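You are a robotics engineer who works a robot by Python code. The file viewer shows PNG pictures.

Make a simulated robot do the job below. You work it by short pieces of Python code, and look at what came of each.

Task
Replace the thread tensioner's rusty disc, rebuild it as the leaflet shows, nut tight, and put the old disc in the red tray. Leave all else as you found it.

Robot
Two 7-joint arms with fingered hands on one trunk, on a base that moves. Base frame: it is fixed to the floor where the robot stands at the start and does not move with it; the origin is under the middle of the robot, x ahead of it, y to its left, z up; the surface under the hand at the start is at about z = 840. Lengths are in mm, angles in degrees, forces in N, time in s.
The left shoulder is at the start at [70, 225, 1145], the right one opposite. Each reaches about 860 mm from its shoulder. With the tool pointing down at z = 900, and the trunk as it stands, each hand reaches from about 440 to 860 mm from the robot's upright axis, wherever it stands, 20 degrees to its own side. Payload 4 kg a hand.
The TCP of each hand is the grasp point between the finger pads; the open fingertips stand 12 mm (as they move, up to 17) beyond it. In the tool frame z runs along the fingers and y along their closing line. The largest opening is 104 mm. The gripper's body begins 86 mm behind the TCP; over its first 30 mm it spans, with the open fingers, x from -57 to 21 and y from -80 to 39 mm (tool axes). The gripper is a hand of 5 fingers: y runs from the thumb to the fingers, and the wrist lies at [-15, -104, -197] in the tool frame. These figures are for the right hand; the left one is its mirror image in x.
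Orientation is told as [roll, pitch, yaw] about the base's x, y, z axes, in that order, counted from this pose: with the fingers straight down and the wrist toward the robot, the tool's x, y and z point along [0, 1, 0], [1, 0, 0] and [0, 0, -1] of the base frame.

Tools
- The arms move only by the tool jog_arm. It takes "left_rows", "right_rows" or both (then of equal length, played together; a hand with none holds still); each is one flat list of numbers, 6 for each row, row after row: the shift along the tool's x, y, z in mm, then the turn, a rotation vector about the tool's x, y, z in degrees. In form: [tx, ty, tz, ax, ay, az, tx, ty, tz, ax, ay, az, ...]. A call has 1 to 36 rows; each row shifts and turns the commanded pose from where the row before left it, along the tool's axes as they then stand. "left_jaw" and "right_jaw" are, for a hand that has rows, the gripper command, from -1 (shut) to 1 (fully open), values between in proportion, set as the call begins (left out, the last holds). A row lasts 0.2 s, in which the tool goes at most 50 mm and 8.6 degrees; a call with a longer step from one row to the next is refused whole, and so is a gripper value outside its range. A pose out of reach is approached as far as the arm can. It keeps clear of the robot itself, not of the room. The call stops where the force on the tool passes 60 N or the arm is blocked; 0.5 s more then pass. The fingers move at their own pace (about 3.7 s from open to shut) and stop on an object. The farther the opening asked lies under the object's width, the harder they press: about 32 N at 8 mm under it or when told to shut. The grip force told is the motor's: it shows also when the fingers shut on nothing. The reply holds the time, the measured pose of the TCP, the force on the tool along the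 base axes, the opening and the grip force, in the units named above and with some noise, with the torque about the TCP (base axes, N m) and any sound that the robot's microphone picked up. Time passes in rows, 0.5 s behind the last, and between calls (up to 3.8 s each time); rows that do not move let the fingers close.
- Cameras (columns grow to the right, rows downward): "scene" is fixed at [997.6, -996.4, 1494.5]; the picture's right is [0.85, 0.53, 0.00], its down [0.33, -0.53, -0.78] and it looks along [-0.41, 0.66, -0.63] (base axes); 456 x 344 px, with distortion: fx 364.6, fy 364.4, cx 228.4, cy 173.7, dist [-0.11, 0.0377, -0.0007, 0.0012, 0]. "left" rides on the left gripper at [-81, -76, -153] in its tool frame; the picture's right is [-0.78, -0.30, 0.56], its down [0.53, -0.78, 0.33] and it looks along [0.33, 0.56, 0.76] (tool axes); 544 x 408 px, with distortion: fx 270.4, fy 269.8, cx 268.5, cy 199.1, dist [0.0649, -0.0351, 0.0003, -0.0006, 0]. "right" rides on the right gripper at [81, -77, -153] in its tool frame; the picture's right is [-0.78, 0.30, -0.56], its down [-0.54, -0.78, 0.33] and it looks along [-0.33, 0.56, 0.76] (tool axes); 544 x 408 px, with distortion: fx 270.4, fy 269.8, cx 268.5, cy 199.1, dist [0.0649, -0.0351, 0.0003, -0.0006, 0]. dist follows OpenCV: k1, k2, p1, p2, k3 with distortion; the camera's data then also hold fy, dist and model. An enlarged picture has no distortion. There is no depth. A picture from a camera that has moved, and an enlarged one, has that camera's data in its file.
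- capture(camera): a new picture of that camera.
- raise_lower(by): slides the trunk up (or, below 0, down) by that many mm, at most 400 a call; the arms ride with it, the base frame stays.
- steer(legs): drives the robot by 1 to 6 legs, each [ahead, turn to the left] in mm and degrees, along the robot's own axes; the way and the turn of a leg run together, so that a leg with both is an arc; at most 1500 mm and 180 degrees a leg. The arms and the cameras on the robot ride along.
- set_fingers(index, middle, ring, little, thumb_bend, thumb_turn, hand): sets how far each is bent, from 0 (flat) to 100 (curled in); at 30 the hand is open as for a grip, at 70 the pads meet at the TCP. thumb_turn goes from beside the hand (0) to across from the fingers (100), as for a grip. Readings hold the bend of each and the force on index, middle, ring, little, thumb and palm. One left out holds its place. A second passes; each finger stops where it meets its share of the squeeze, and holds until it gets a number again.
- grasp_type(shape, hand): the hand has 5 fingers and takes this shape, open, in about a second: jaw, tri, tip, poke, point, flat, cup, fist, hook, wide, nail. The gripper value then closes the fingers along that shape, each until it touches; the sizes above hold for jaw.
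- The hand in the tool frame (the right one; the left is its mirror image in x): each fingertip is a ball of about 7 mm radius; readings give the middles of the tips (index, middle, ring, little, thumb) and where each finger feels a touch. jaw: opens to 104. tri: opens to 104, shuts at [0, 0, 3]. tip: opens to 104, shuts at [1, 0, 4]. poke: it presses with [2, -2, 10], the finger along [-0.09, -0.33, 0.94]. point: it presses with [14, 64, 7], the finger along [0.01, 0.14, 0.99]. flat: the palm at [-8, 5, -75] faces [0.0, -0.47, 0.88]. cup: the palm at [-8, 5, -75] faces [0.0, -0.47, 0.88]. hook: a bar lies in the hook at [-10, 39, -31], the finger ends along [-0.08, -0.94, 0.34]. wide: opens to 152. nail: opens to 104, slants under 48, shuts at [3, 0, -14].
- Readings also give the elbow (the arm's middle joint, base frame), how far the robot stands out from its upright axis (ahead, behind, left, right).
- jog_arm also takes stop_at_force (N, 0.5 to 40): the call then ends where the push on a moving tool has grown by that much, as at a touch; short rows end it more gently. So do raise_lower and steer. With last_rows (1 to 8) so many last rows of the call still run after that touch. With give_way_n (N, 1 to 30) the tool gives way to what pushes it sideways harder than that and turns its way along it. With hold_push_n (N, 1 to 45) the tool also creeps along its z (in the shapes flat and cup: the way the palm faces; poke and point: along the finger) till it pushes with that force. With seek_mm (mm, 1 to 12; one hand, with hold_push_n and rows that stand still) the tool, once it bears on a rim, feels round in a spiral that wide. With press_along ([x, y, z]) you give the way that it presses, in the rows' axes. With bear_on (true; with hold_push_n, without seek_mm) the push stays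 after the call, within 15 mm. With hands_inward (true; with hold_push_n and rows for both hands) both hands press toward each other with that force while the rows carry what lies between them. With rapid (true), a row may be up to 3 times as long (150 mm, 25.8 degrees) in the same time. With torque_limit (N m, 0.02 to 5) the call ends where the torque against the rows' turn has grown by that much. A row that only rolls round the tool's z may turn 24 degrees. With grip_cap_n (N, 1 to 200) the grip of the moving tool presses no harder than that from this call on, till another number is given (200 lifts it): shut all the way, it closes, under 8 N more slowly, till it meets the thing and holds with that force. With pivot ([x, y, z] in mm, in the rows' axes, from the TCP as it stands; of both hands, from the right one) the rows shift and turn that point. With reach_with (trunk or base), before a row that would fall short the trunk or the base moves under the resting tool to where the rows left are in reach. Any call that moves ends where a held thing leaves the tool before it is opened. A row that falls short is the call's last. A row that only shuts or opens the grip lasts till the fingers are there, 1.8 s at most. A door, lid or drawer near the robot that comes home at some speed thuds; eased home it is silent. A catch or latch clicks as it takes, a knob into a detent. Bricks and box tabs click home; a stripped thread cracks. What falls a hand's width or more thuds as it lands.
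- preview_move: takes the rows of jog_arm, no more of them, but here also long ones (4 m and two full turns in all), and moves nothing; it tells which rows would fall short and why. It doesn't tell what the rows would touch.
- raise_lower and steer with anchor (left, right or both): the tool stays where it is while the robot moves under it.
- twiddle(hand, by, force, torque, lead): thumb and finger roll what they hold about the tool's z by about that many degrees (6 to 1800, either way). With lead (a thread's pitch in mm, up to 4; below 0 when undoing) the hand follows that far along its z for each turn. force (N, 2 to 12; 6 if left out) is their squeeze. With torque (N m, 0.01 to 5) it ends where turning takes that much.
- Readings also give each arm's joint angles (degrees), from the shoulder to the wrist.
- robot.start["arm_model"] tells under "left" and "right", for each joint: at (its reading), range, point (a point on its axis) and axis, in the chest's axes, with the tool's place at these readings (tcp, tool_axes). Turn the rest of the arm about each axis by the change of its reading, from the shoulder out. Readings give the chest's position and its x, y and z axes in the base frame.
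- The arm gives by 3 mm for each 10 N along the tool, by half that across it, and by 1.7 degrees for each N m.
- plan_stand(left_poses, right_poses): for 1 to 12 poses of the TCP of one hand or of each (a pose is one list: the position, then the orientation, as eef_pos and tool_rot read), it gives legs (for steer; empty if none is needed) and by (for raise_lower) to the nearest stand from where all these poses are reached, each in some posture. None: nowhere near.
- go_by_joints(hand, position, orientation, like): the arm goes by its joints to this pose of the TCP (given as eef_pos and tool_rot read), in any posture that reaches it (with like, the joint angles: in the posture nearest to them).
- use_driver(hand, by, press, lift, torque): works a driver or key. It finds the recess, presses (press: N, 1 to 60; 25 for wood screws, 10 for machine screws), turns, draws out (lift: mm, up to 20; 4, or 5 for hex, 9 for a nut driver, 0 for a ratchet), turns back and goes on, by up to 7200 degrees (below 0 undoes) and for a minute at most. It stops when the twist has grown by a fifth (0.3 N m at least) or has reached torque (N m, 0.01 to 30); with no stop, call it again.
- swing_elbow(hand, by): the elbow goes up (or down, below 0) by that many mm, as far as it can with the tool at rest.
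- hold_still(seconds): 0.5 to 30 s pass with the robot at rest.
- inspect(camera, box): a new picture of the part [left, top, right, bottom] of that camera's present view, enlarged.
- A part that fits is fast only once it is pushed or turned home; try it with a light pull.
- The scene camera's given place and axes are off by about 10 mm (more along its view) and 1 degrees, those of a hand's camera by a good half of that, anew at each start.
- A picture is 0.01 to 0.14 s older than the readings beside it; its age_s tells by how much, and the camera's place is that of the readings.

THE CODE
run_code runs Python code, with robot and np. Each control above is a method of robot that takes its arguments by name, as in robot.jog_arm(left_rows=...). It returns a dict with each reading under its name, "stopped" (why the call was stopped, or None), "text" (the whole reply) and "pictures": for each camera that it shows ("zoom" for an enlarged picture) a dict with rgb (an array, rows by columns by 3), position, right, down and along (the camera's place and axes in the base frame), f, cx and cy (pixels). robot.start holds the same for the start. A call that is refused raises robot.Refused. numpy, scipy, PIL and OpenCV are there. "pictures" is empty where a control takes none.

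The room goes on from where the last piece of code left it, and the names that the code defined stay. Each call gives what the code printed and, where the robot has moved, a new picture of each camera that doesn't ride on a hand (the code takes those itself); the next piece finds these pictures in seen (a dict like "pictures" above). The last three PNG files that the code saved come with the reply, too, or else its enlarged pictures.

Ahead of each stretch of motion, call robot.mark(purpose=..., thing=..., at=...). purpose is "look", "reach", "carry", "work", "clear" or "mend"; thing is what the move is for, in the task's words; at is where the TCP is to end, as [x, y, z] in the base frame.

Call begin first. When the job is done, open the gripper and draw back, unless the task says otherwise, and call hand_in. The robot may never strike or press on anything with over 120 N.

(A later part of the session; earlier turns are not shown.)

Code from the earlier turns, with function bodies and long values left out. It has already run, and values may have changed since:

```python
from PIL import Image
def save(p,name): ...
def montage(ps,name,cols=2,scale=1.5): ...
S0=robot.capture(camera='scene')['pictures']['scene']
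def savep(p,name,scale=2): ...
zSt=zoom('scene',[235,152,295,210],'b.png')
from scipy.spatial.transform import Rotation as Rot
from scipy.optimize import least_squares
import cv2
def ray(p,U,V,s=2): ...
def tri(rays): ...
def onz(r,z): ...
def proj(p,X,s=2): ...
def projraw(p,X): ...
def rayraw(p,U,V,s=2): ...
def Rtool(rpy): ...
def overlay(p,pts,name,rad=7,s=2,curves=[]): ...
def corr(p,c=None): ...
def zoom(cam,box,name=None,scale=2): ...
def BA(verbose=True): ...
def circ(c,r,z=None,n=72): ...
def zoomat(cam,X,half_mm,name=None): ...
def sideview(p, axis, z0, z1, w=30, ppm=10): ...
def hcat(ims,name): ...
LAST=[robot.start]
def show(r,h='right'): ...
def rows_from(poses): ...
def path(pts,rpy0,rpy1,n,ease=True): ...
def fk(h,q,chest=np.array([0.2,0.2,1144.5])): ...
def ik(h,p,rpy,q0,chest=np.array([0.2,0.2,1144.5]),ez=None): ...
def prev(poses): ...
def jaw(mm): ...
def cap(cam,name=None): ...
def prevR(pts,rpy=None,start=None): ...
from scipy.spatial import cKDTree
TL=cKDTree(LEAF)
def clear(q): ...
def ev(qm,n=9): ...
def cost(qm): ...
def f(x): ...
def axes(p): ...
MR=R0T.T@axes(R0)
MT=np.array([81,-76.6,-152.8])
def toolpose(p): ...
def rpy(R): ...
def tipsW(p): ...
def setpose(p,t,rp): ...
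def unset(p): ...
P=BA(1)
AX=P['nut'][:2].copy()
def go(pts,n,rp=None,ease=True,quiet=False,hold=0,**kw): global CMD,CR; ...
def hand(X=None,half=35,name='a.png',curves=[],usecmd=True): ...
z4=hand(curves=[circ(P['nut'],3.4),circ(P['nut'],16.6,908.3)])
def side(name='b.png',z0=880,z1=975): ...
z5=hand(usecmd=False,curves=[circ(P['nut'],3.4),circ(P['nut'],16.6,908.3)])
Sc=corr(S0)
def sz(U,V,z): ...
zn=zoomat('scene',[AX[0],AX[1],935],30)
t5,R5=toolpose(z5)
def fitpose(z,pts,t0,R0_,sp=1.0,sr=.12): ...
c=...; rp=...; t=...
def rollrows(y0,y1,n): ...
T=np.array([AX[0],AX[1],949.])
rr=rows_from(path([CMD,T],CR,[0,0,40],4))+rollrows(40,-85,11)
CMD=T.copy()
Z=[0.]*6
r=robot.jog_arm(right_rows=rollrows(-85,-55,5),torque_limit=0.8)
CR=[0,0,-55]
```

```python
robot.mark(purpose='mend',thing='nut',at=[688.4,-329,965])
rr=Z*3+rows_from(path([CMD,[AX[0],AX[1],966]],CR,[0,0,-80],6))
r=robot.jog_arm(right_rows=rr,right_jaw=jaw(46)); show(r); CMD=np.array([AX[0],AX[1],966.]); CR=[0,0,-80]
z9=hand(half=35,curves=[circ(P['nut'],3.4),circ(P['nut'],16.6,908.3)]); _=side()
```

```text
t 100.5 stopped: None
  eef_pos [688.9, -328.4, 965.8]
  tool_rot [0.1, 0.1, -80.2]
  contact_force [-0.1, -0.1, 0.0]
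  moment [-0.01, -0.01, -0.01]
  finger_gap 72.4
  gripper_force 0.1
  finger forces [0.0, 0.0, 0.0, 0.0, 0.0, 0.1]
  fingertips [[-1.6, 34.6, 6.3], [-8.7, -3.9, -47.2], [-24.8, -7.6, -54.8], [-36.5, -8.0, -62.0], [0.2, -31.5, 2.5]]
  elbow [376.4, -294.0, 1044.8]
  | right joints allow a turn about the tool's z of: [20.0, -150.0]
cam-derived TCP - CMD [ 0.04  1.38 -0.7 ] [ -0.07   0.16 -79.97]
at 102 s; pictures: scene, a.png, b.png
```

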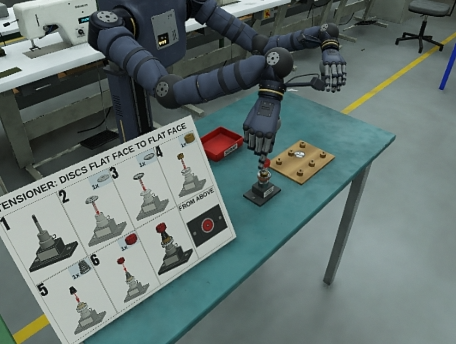

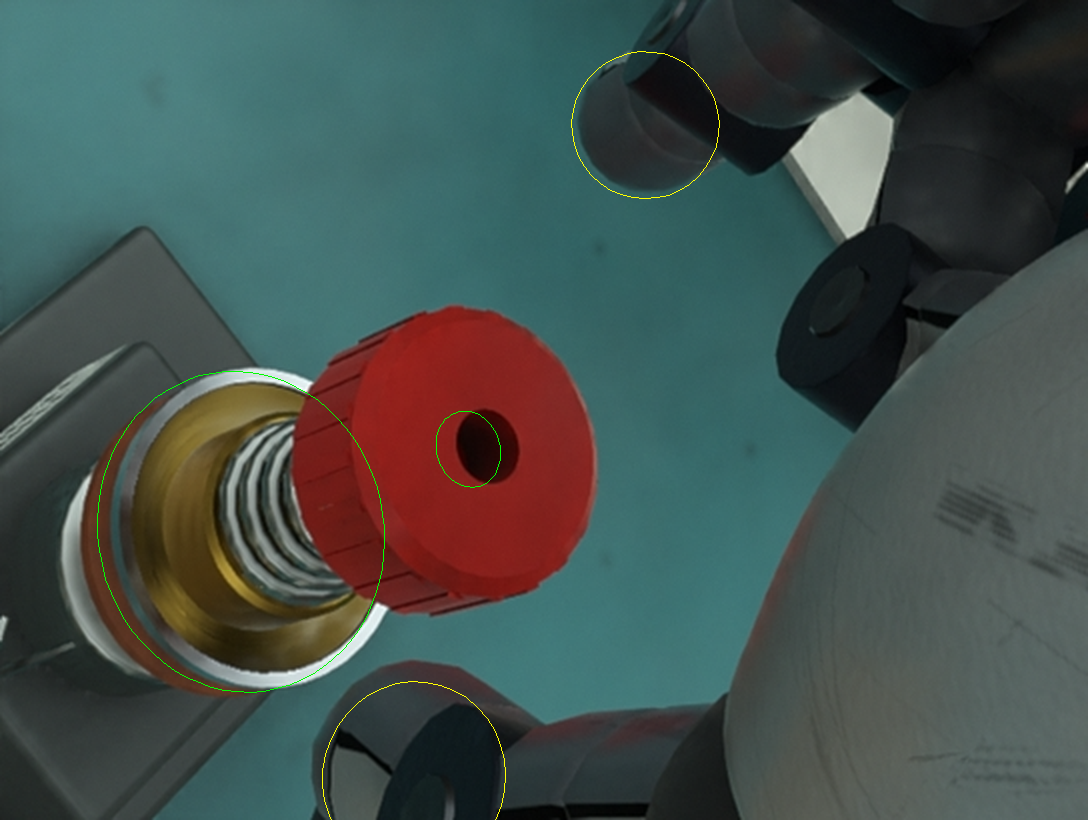

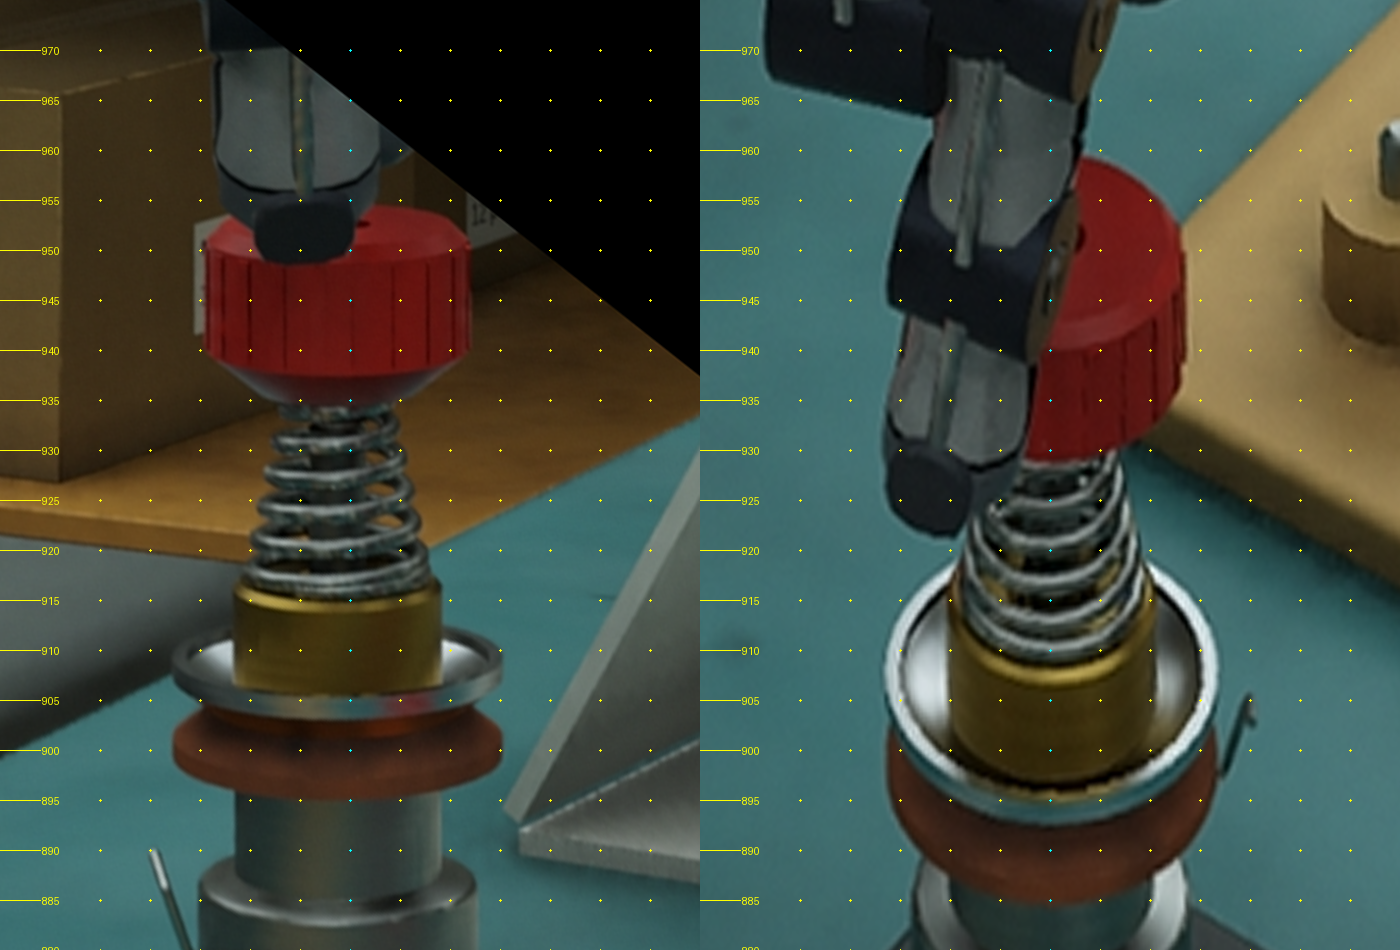

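```python
r=robot.grasp_type(shape='tri',hand='right'); show(r)
robot.mark(purpose='reach',thing='nut',at=[688.4,-329,949])
r=go([AX[0],AX[1],949],5,right_jaw=jaw(40),hold=5); print(r['right_bend'])
z9=hand(half=35,curves=[circ(P['nut'],3.4),circ(P['nut'],16.6,908.3)]); _=side()
```

```text
t 105.0 stopped: None
  eef_pos [688.9, -328.5, 965.6]
  tool_rot [0.1, 0.1, -80.1]
  contact_force [-0.3, 0.3, 0.8]
  moment [-0.01, 0.04, 0.02]
  finger_gap 95.5
  gripper_force 0.1
  finger forces [0.0, 0.1, 0.0, 0.0, 0.0, 0.0]
  fingertips [[6.3, 58.8, 1.8], [-8.8, 54.5, 3.6], [-24.8, -7.6, -54.8], [-36.5, -8.0, -62.0], [-0.5, -58.8, 0.3]]
  elbow [376.4, -294.0, 1044.8]
t 107.3 stopped: None
  eef_pos [690.1, -327.6, 948.8]
  tool_rot [0.1, 0.1, -80.1]
  contact_force [-0.6, 0.7, -0.2]
  moment [0.03, -0.02, -0.03]
  finger_gap 38.6
  gripper_force 0.0
  finger forces [0.0, 0.0, 0.0, 0.0, 0.0, 0.1]
  fingertips [[8.9, 27.8, 3.7], [-9.3, 27.6, 2.8], [-24.8, -7.6, -54.8], [-36.4, -7.6, -61.8], [-0.5, -27.9, 3.0]]
  elbow [372.2, -294.6, 1034.8]
  | right_mean force: [-0.09, 0.19, -0.18]
  | right joints allow a turn about the tool's z of: [20.0, -150.0]
[55.0, 55.0, 95.0, 96.0, 56.0, 100.0]
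cam-derived TCP - CMD [-0.7   0.16 -1.07] [ -0.02   0.15 -79.97]
at 107 s; pictures: scene, a.png, b.png
```

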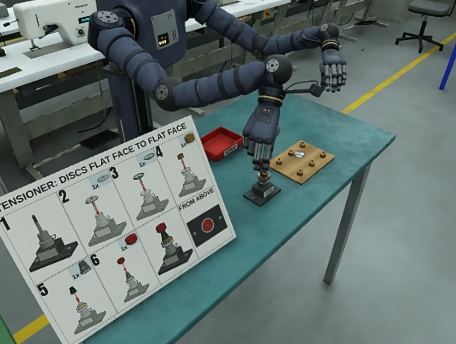

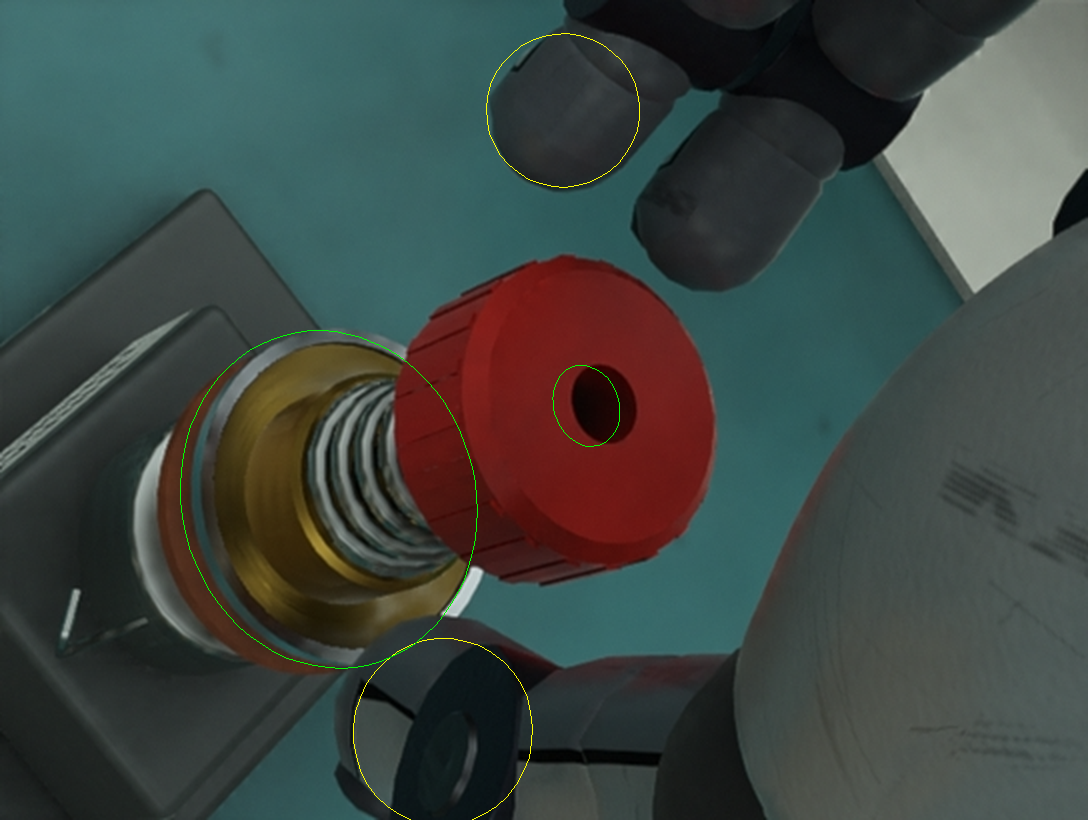

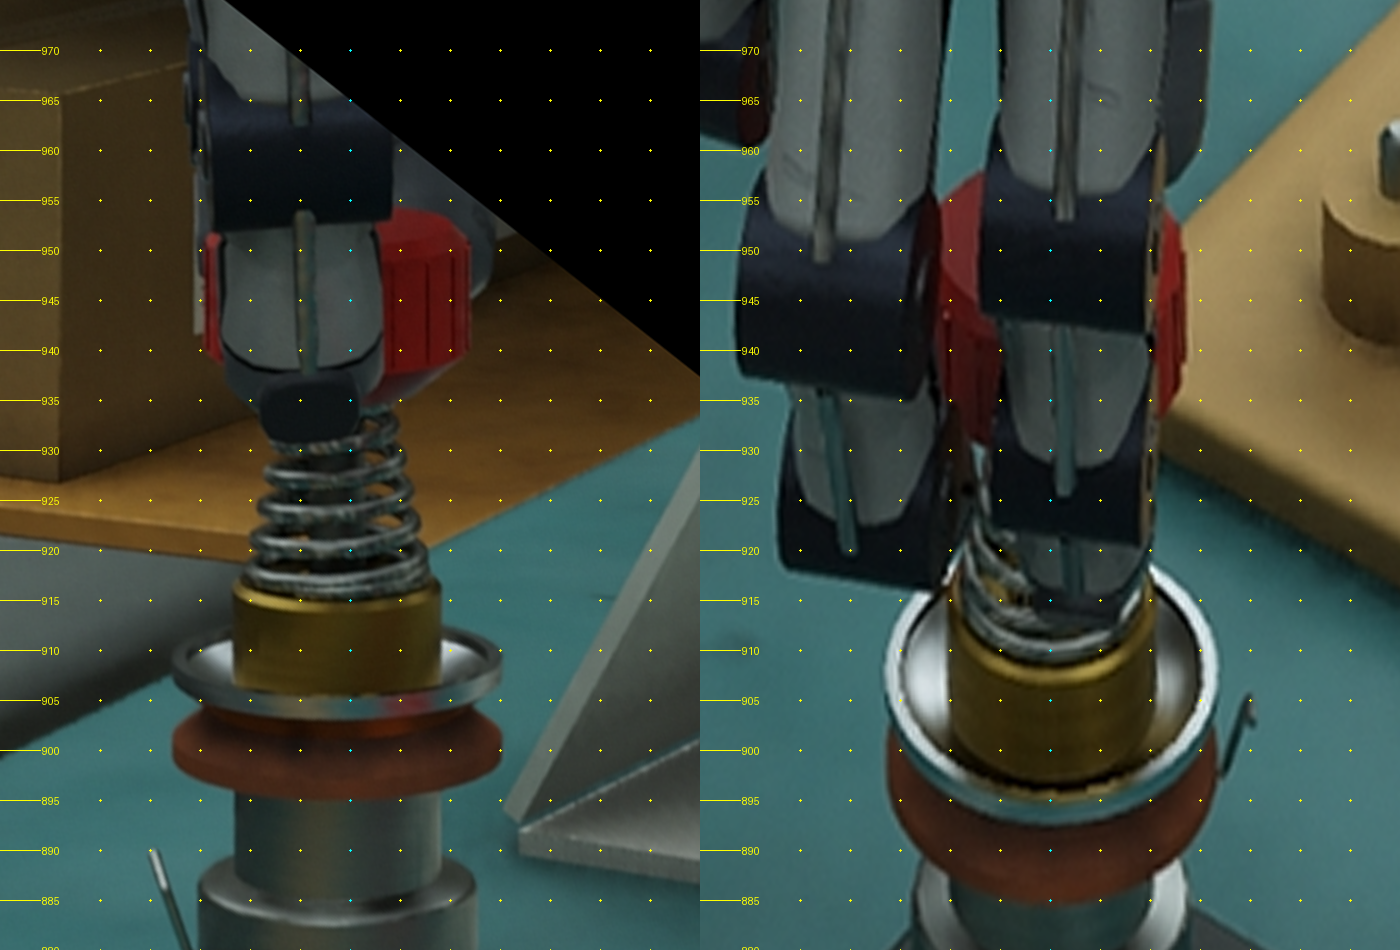

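```python
robot.mark(purpose='work',thing='nut',at=[688.4,-329,949])
r=robot.jog_arm(right_rows=[-1.2,0.5,0,0,0,0]+Z*5,right_jaw=-1,grip_cap_n=15); show(r)
def tipsW(p):
    t,R=toolpose(p); T=np.array(LAST[0]['right_fingertips']); return t+T[[0,1,4]]@R.T
z7=hand(half=30,curves=[circ(P['nut'],3.4)]); _=side()
```

```text
t 109.0 stopped: None
  eef_pos [688.9, -329.6, 947.7]
  tool_rot [0.1, 0.1, -80.1]
  contact_force [0.1, 0.7, 0.4]
  moment [-0.02, 0.0, 0.01]
  finger_gap 21.6
  gripper_force 10.5
  finger forces [4.3, 3.9, 0.0, 0.0, 8.4, 0.1]
  fingertips [[7.4, 16.0, 4.2], [-9.1, 15.1, 2.2], [-24.3, -6.9, -59.3], [-35.3, -8.1, -63.9], [-0.1, -19.8, 2.2]]
  elbow [375.2, -294.0, 1033.4]
  | right_mean force: [0.02, -0.16, 0.34]
  | right_touch: [[6.6, 10.8, 3.8], [-6.4, 10.6, 3.2], -, -, [0.8, -13.1, 2.1]]
  | right joints allow a turn about the tool's z of: [30.0, -150.0]
cam-derived TCP - CMD [-1.38 -0.34 -0.96] [  0.01   0.25 -79.97]
at 109 s; pictures: scene, a.png, b.png
```

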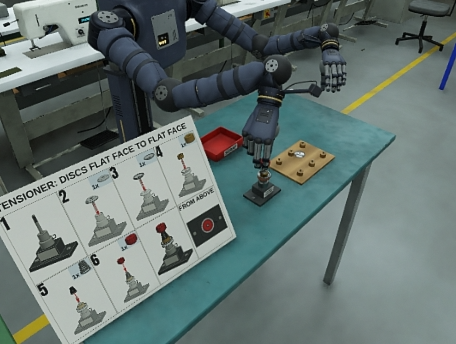

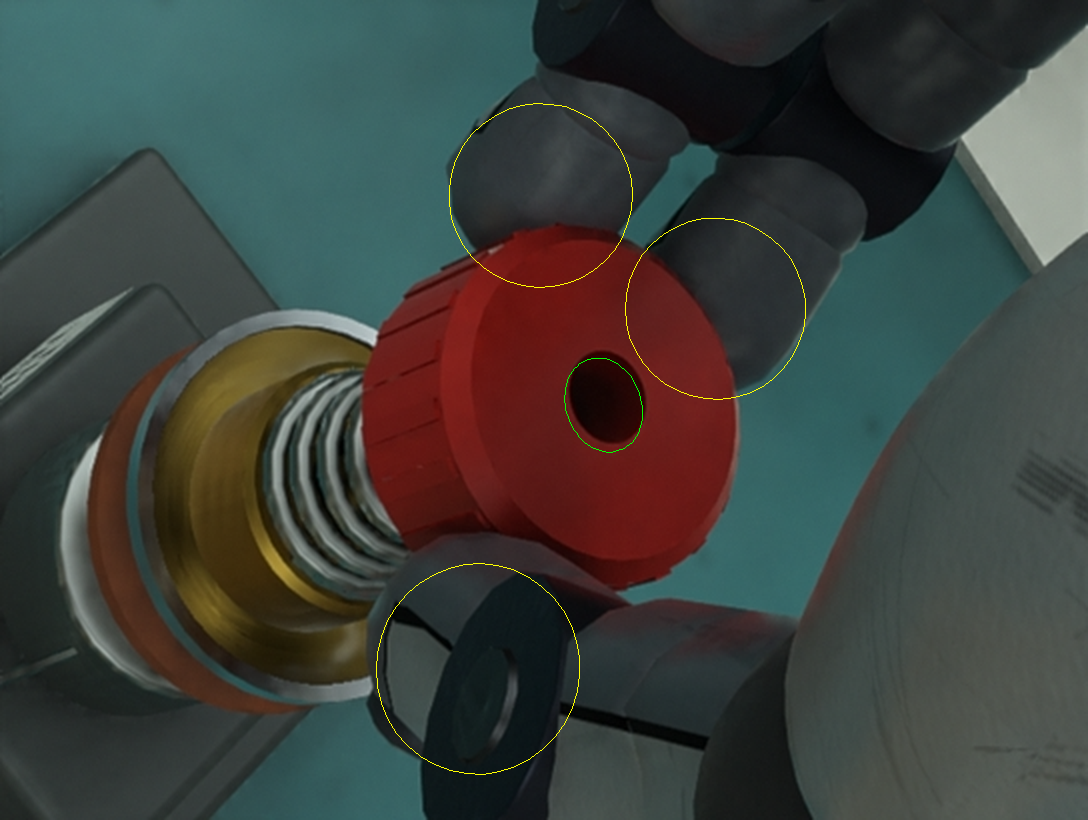

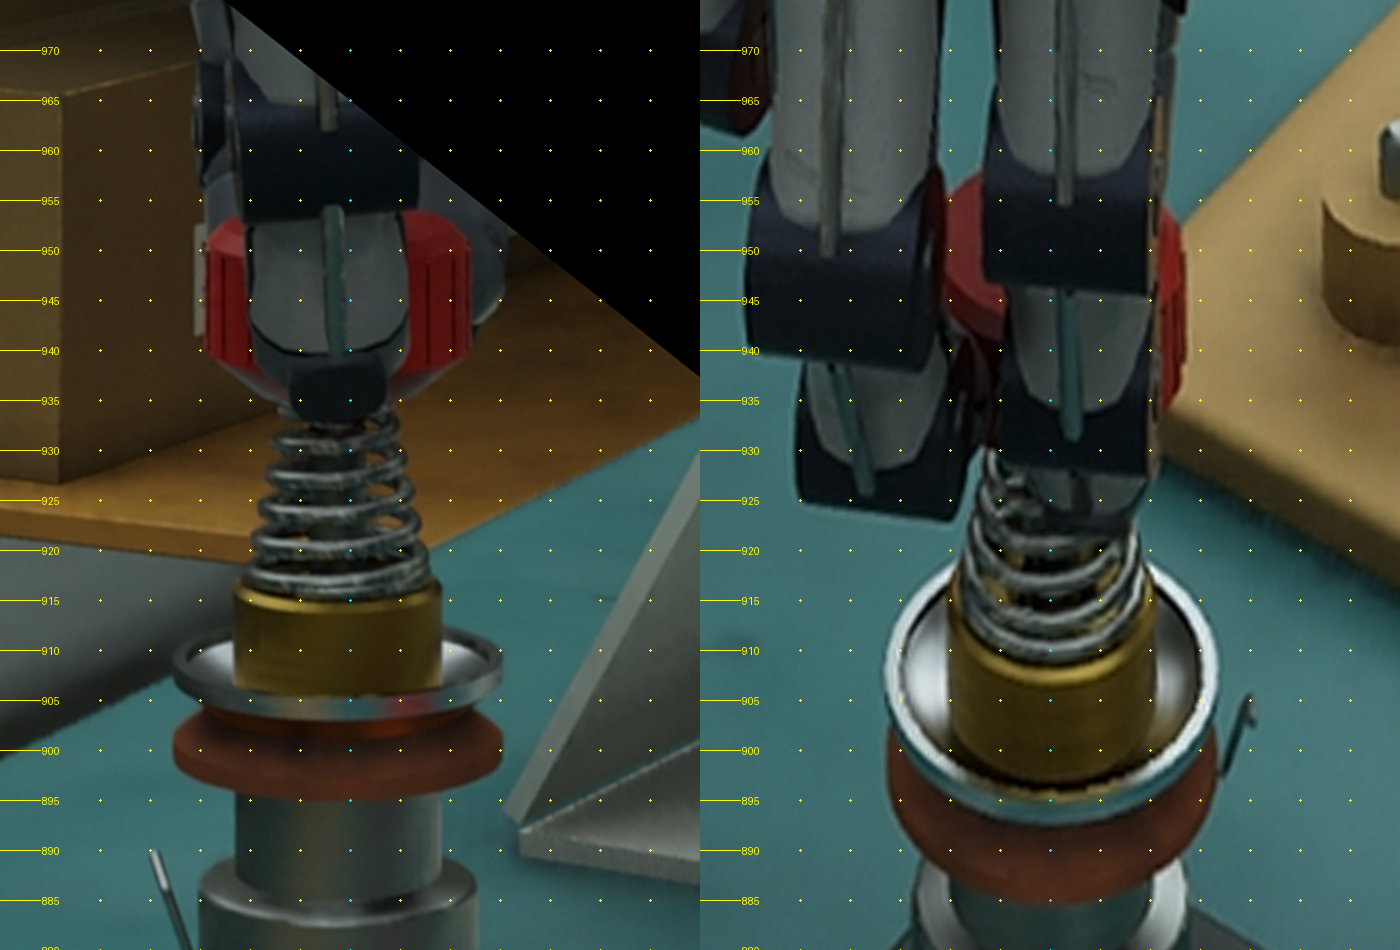

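```python
r=robot.jog_arm(right_rows=rollrows(-80,-50,5),torque_limit=0.8); show(r); CR=[0,0,-50]
z8=hand(half=30,curves=[circ(P['nut'],3.4)]); _=side()
```

```text
t 110.4 stopped: None
  eef_pos [688.6, -329.6, 948.0]
  tool_rot [0.0, 0.1, -50.0]
  contact_force [-1.6, -2.1, -0.1]
  moment [-0.01, -0.02, -0.13]
  finger_gap 19.4
  gripper_force 15.0
  finger forces [7.2, 10.0, 0.0, 0.0, 14.0, 0.1]
  fingertips [[7.4, 16.0, 4.2], [-8.4, 14.1, 3.2], [-25.0, -3.8, -66.4], [-37.1, -5.9, -70.9], [3.1, -18.2, 3.3]]
  elbow [343.4, -339.1, 1001.8]
  | right_touch: [[6.1, 11.5, 4.5], [-7.3, 10.4, 2.6], -, -, [1.5, -13.4, 3.2]]
  | right joints allow a turn about the tool's z of: [60.0, -120.0]
cam-derived TCP - CMD [-3.08  0.06  0.07] [ -0.07   0.1  -49.94]
at 110 s; pictures: scene, a.png, b.png
```

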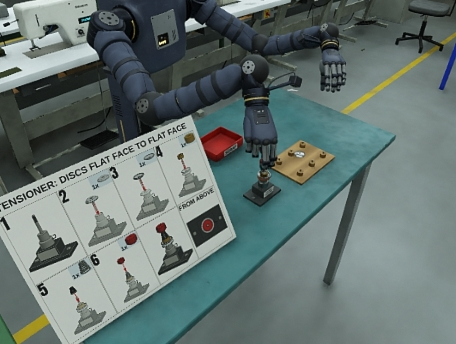

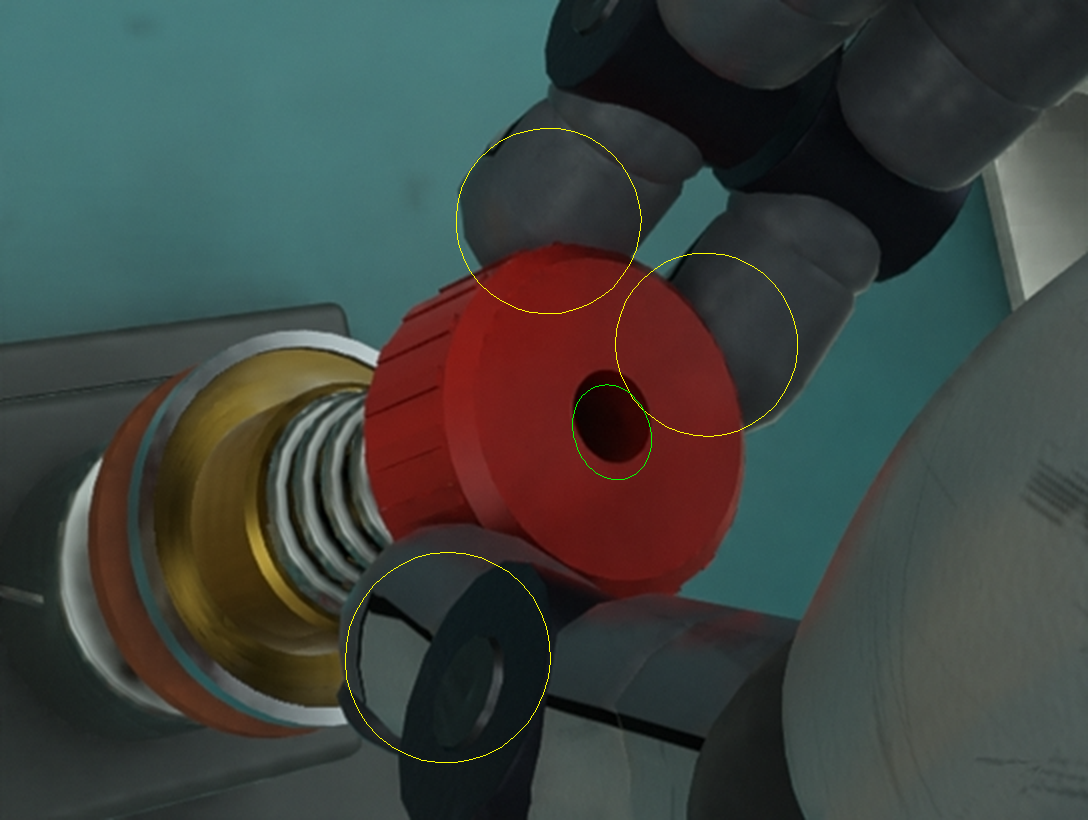

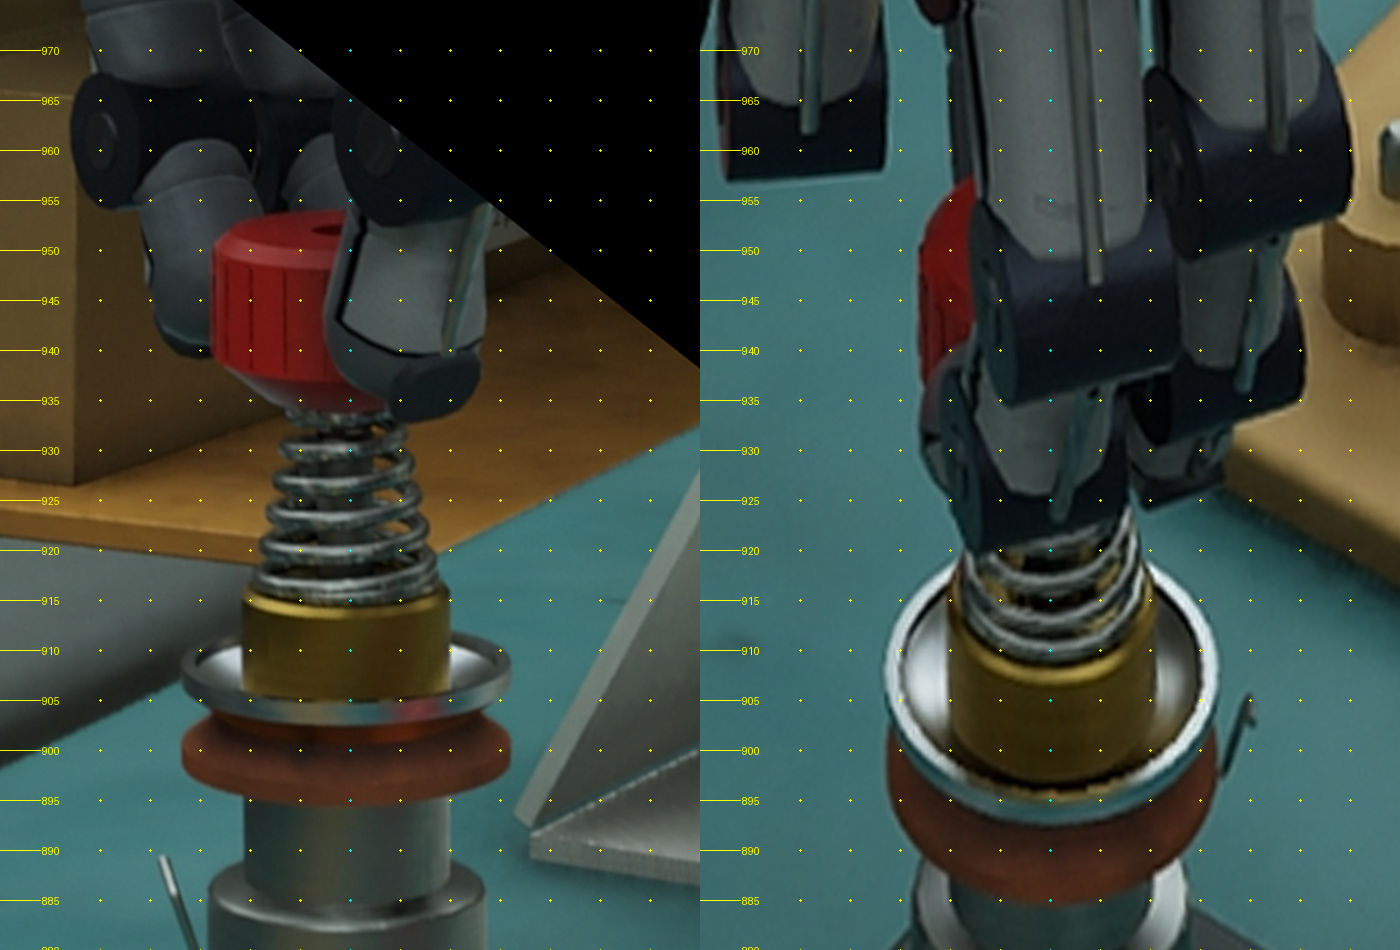

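```python
def holecenter(z,guess,rad=60):
    im=z['rgb'].astype(float); g=(np.array(guess)+.5)/2-.5
    H,W=im.shape[:2]; yy,xx=np.mgrid[:H,:W]; m=(xx-g[0])**2+(yy-g[1])**2<(rad/2)**2
    v=cv2.GaussianBlur(im[...,0],(0,0),1); ring=m&((xx-g[0])**2+(yy-g[1])**2>(rad/2-4)**2)
    th=0.75*np.median(v[ring]); n,lab,stt,cen=cv2.connectedComponentsWithStats(((v<th)&m).astype(np.uint8))
    i=1+np.argmax(stt[1:,4]); return (cen[i]+.5)*2-.5
def unwrap(z,c,r=13.3):
    a=np.radians(np.arange(-30,200,.2)); zs=np.arange(951,938,-.1)
    G=np.stack([c[0]+r*np.cos(a)[None,:]+0*zs[:,None],c[1]+r*np.sin(a)[None,:]+0*zs[:,None],zs[:,None]+0*a[None,:]],-1)
    uv=proj(corr(z),G,1).astype(np.float32); return cv2.remap(z['rgb'],uv[...,0],uv[...,1],cv2.INTER_CUBIC)
r=robot.jog_arm(right_rows=rollrows(-50,-5,6),torque_limit=0.8); show(r); CR=[0,0,-5]
z10=hand(half=30,curves=[circ(P['nut'],3.4)]); _=side()
U=[]
for z in (z4,z9,z7,z8,z10):
    h=holecenter(z,proj(corr(z),P['nut']),75); c=onz(ray(corr(z),*h),P['nut'][2]); print(c); U.append(unwrap(z,c))
Image.fromarray(np.clip(np.vstack(U)*1.8,0,255).astype(np.uint8)).save('c.png')
```

```text
t 112.0 stopped: None
  eef_pos [689.2, -329.1, 948.1]
  tool_rot [0.0, -0.2, -5.1]
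  contact_force [2.0, 1.8, 0.0]
  moment [-0.01, -0.01, -0.02]
  finger_gap 19.1
  gripper_force 14.9
  finger forces [7.7, 9.0, 0.0, 0.0, 12.4, 0.0]
  fingertips [[10.1, 14.8, 3.6], [-8.6, 15.9, 3.2], [-25.0, -3.8, -66.4], [-37.1, -5.9, -70.9], [-0.8, -18.0, 2.1]]
  elbow [315.5, -389.8, 997.2]
  | right_touch: [[6.9, 11.1, 4.3], [-6.0, 11.5, 2.5], -, -, [-1.1, -13.2, 1.8]]
  | right joints allow a turn about the tool's z of: [100.0, -80.0]
cam-derived TCP - CMD [-1.06  0.29 -0.48] [-0.14 -0.17 -5.04]
[ 688.64 -329.4   951.72]
[ 687.14 -330.22  951.72]
[ 688.5  -329.63  951.72]
[ 689.41 -329.44  951.72]
[ 689.4  -329.62  951.72]
at 112 s; pictures: scene, a.png, b.png, c.png
```

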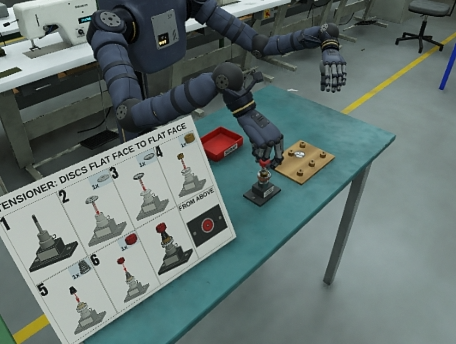

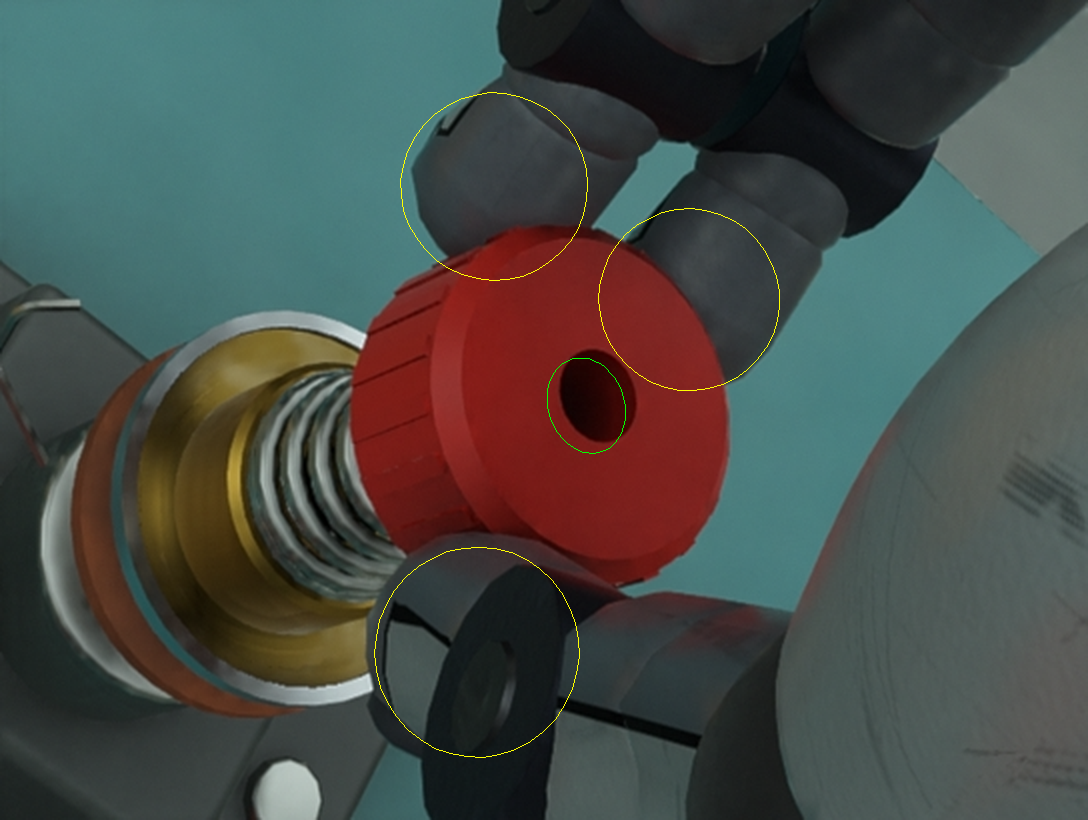

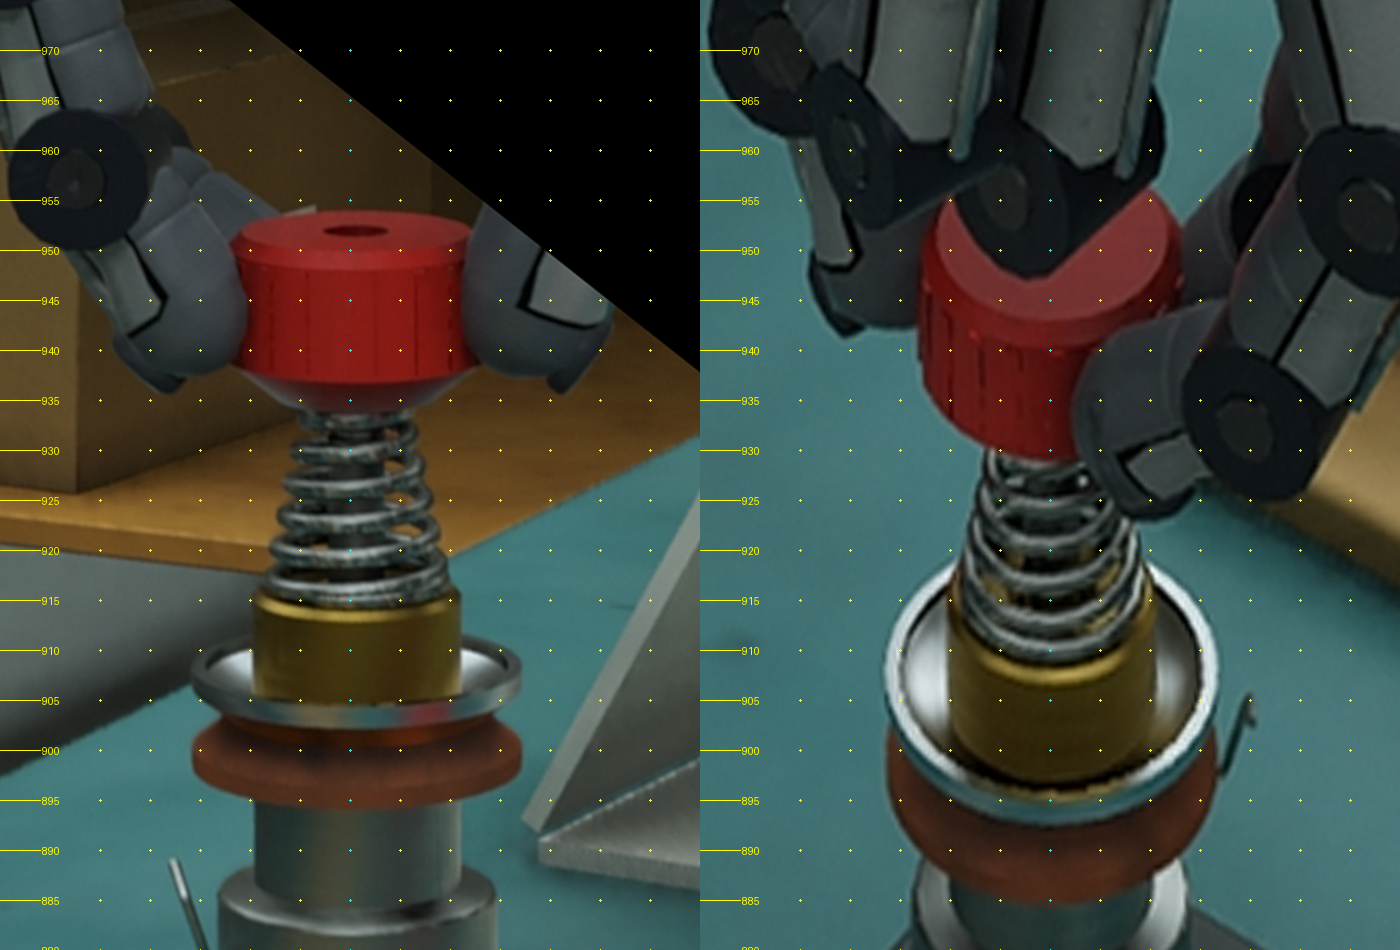

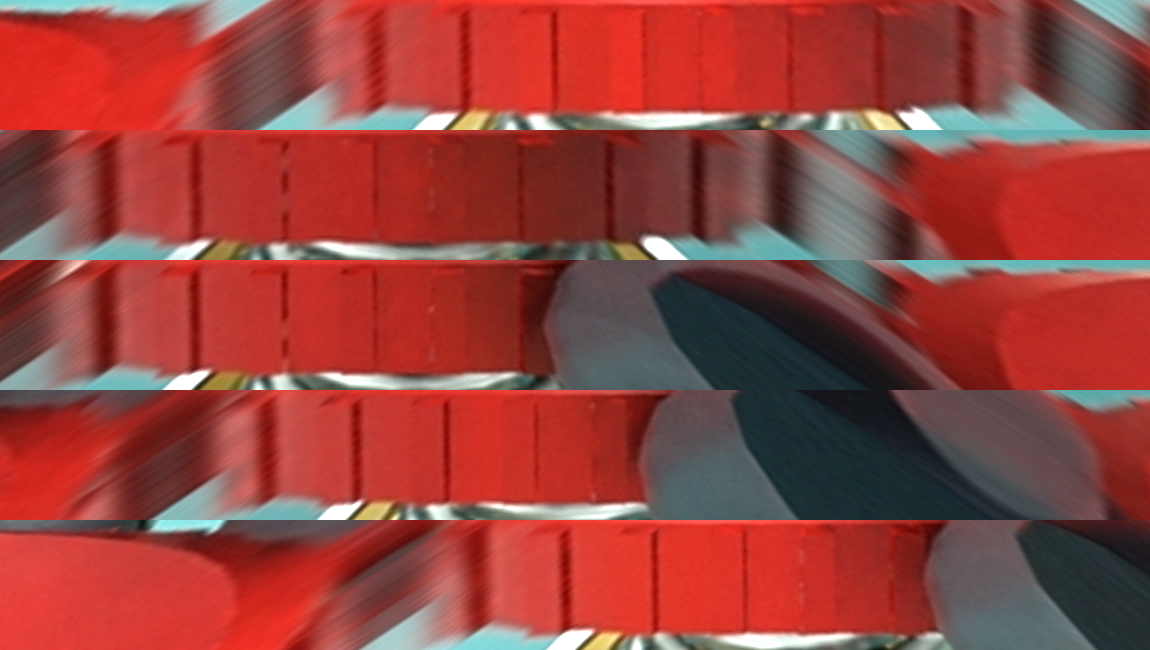

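```python
def setleaf(top,bot,ang):
    global TL
    d=np.array([np.cos(np.radians(ang)),np.sin(np.radians(ang)),0])*420
    TL=cKDTree([np.array(top)+(np.array(bot)-top)*a+d*b for a in np.linspace(0,1,16) for b in np.linspace(0,1,22)])
setleaf(np.array([563,-456.6,1105]),[708,-497,840],254)
q=np.array(LAST[0]['right_joint angles']); print(clear(q)[0],clear(ik('right',CMD,[0,0,15],q)[0])[0])
TURN=74.; NZ=949.2
def roll(y1,z1,n,pre=0,post=0,**kw):
    global CR
    rr=np.reshape(rollrows(CR[2],y1,n),(-1,6))
    dz=CMD[2]-z1; head=Z*pre; tail=Z*post
    if dz>1e-6: head=Z*max(pre-1,0)+[0,0,float(dz),0,0,0]
    elif dz<-1e-6: tail=[0,0,float(dz),0,0,0]+tail
    r=robot.jog_arm(right_rows=head+rr.ravel().tolist()+tail,**kw); CR=[0,0,y1]; CMD[2]=z1; LAST[0]=r
    brief(r); return r
def brief(r):
    extra=[l for l in r['text'].split('\n') if not l.startswith(('time_s','left','right_','right joints','trunk travel','robot x','stands out','chest '))]
    print(r['time_s'],r['stopped'],r['right_eef_pos'],r['right_tool_rot'],'F',r['right_contact_force'],r.get('right_mean force'),'M',r['right_moment'],'gap',r['right_finger_gap'],r['right_finger forces'],extra)
def unstroke():
    global TURN,NZ
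    r=roll(-80,NZ,8,pre=3,right_jaw=jaw(36)); assert not r['stopped']
    r=robot.jog_arm(right_rows=Z*3,right_jaw=-1,grip_cap_n=8); brief(r)
    r=roll(15,NZ+1.8,8,post=2); assert not r['stopped']
    TURN+=95; NZ+=0.3
    return r
r=unstroke()
z10=hand(half=30,curves=[circ(P['nut'],3.4)]); _=side()
```

```text
63.3222301298276 30.55293400423787
115.6 None [688.5, -329.2, 948.0] [0.1, 0.1, -79.9] F [0.6, 0.1, 0.7] None M [-0.02, 0.03, 0.0] gap 37.5 [0.0, 0.1, 0.0, 0.0, 0.1, 0.0] []
117.5 None [688.8, -328.9, 947.9] [0.0, 0.1, -79.8] F [-1.0, -0.8, -0.5] [0.09, -0.24, 0.07] M [0.0, -0.01, 0.01] gap 19.9 [4.1, 2.7, 0.0, 0.1, 6.4, 0.0] []
119.8 None [688.2, -328.7, 948.3] [0.2, 0.0, 15.4] F [2.9, 1.5, -2.4] [2.17, 1.72, -1.4] M [0.0, -0.05, -0.02] gap 21.1 [4.9, 3.5, 0.0, 0.0, 5.5, 0.0] []
cam-derived TCP - CMD [-2.23 -0.36 -2.05] [ 0.17 -0.   15.3 ]
at 120 s; pictures: scene, a.png, b.png
```

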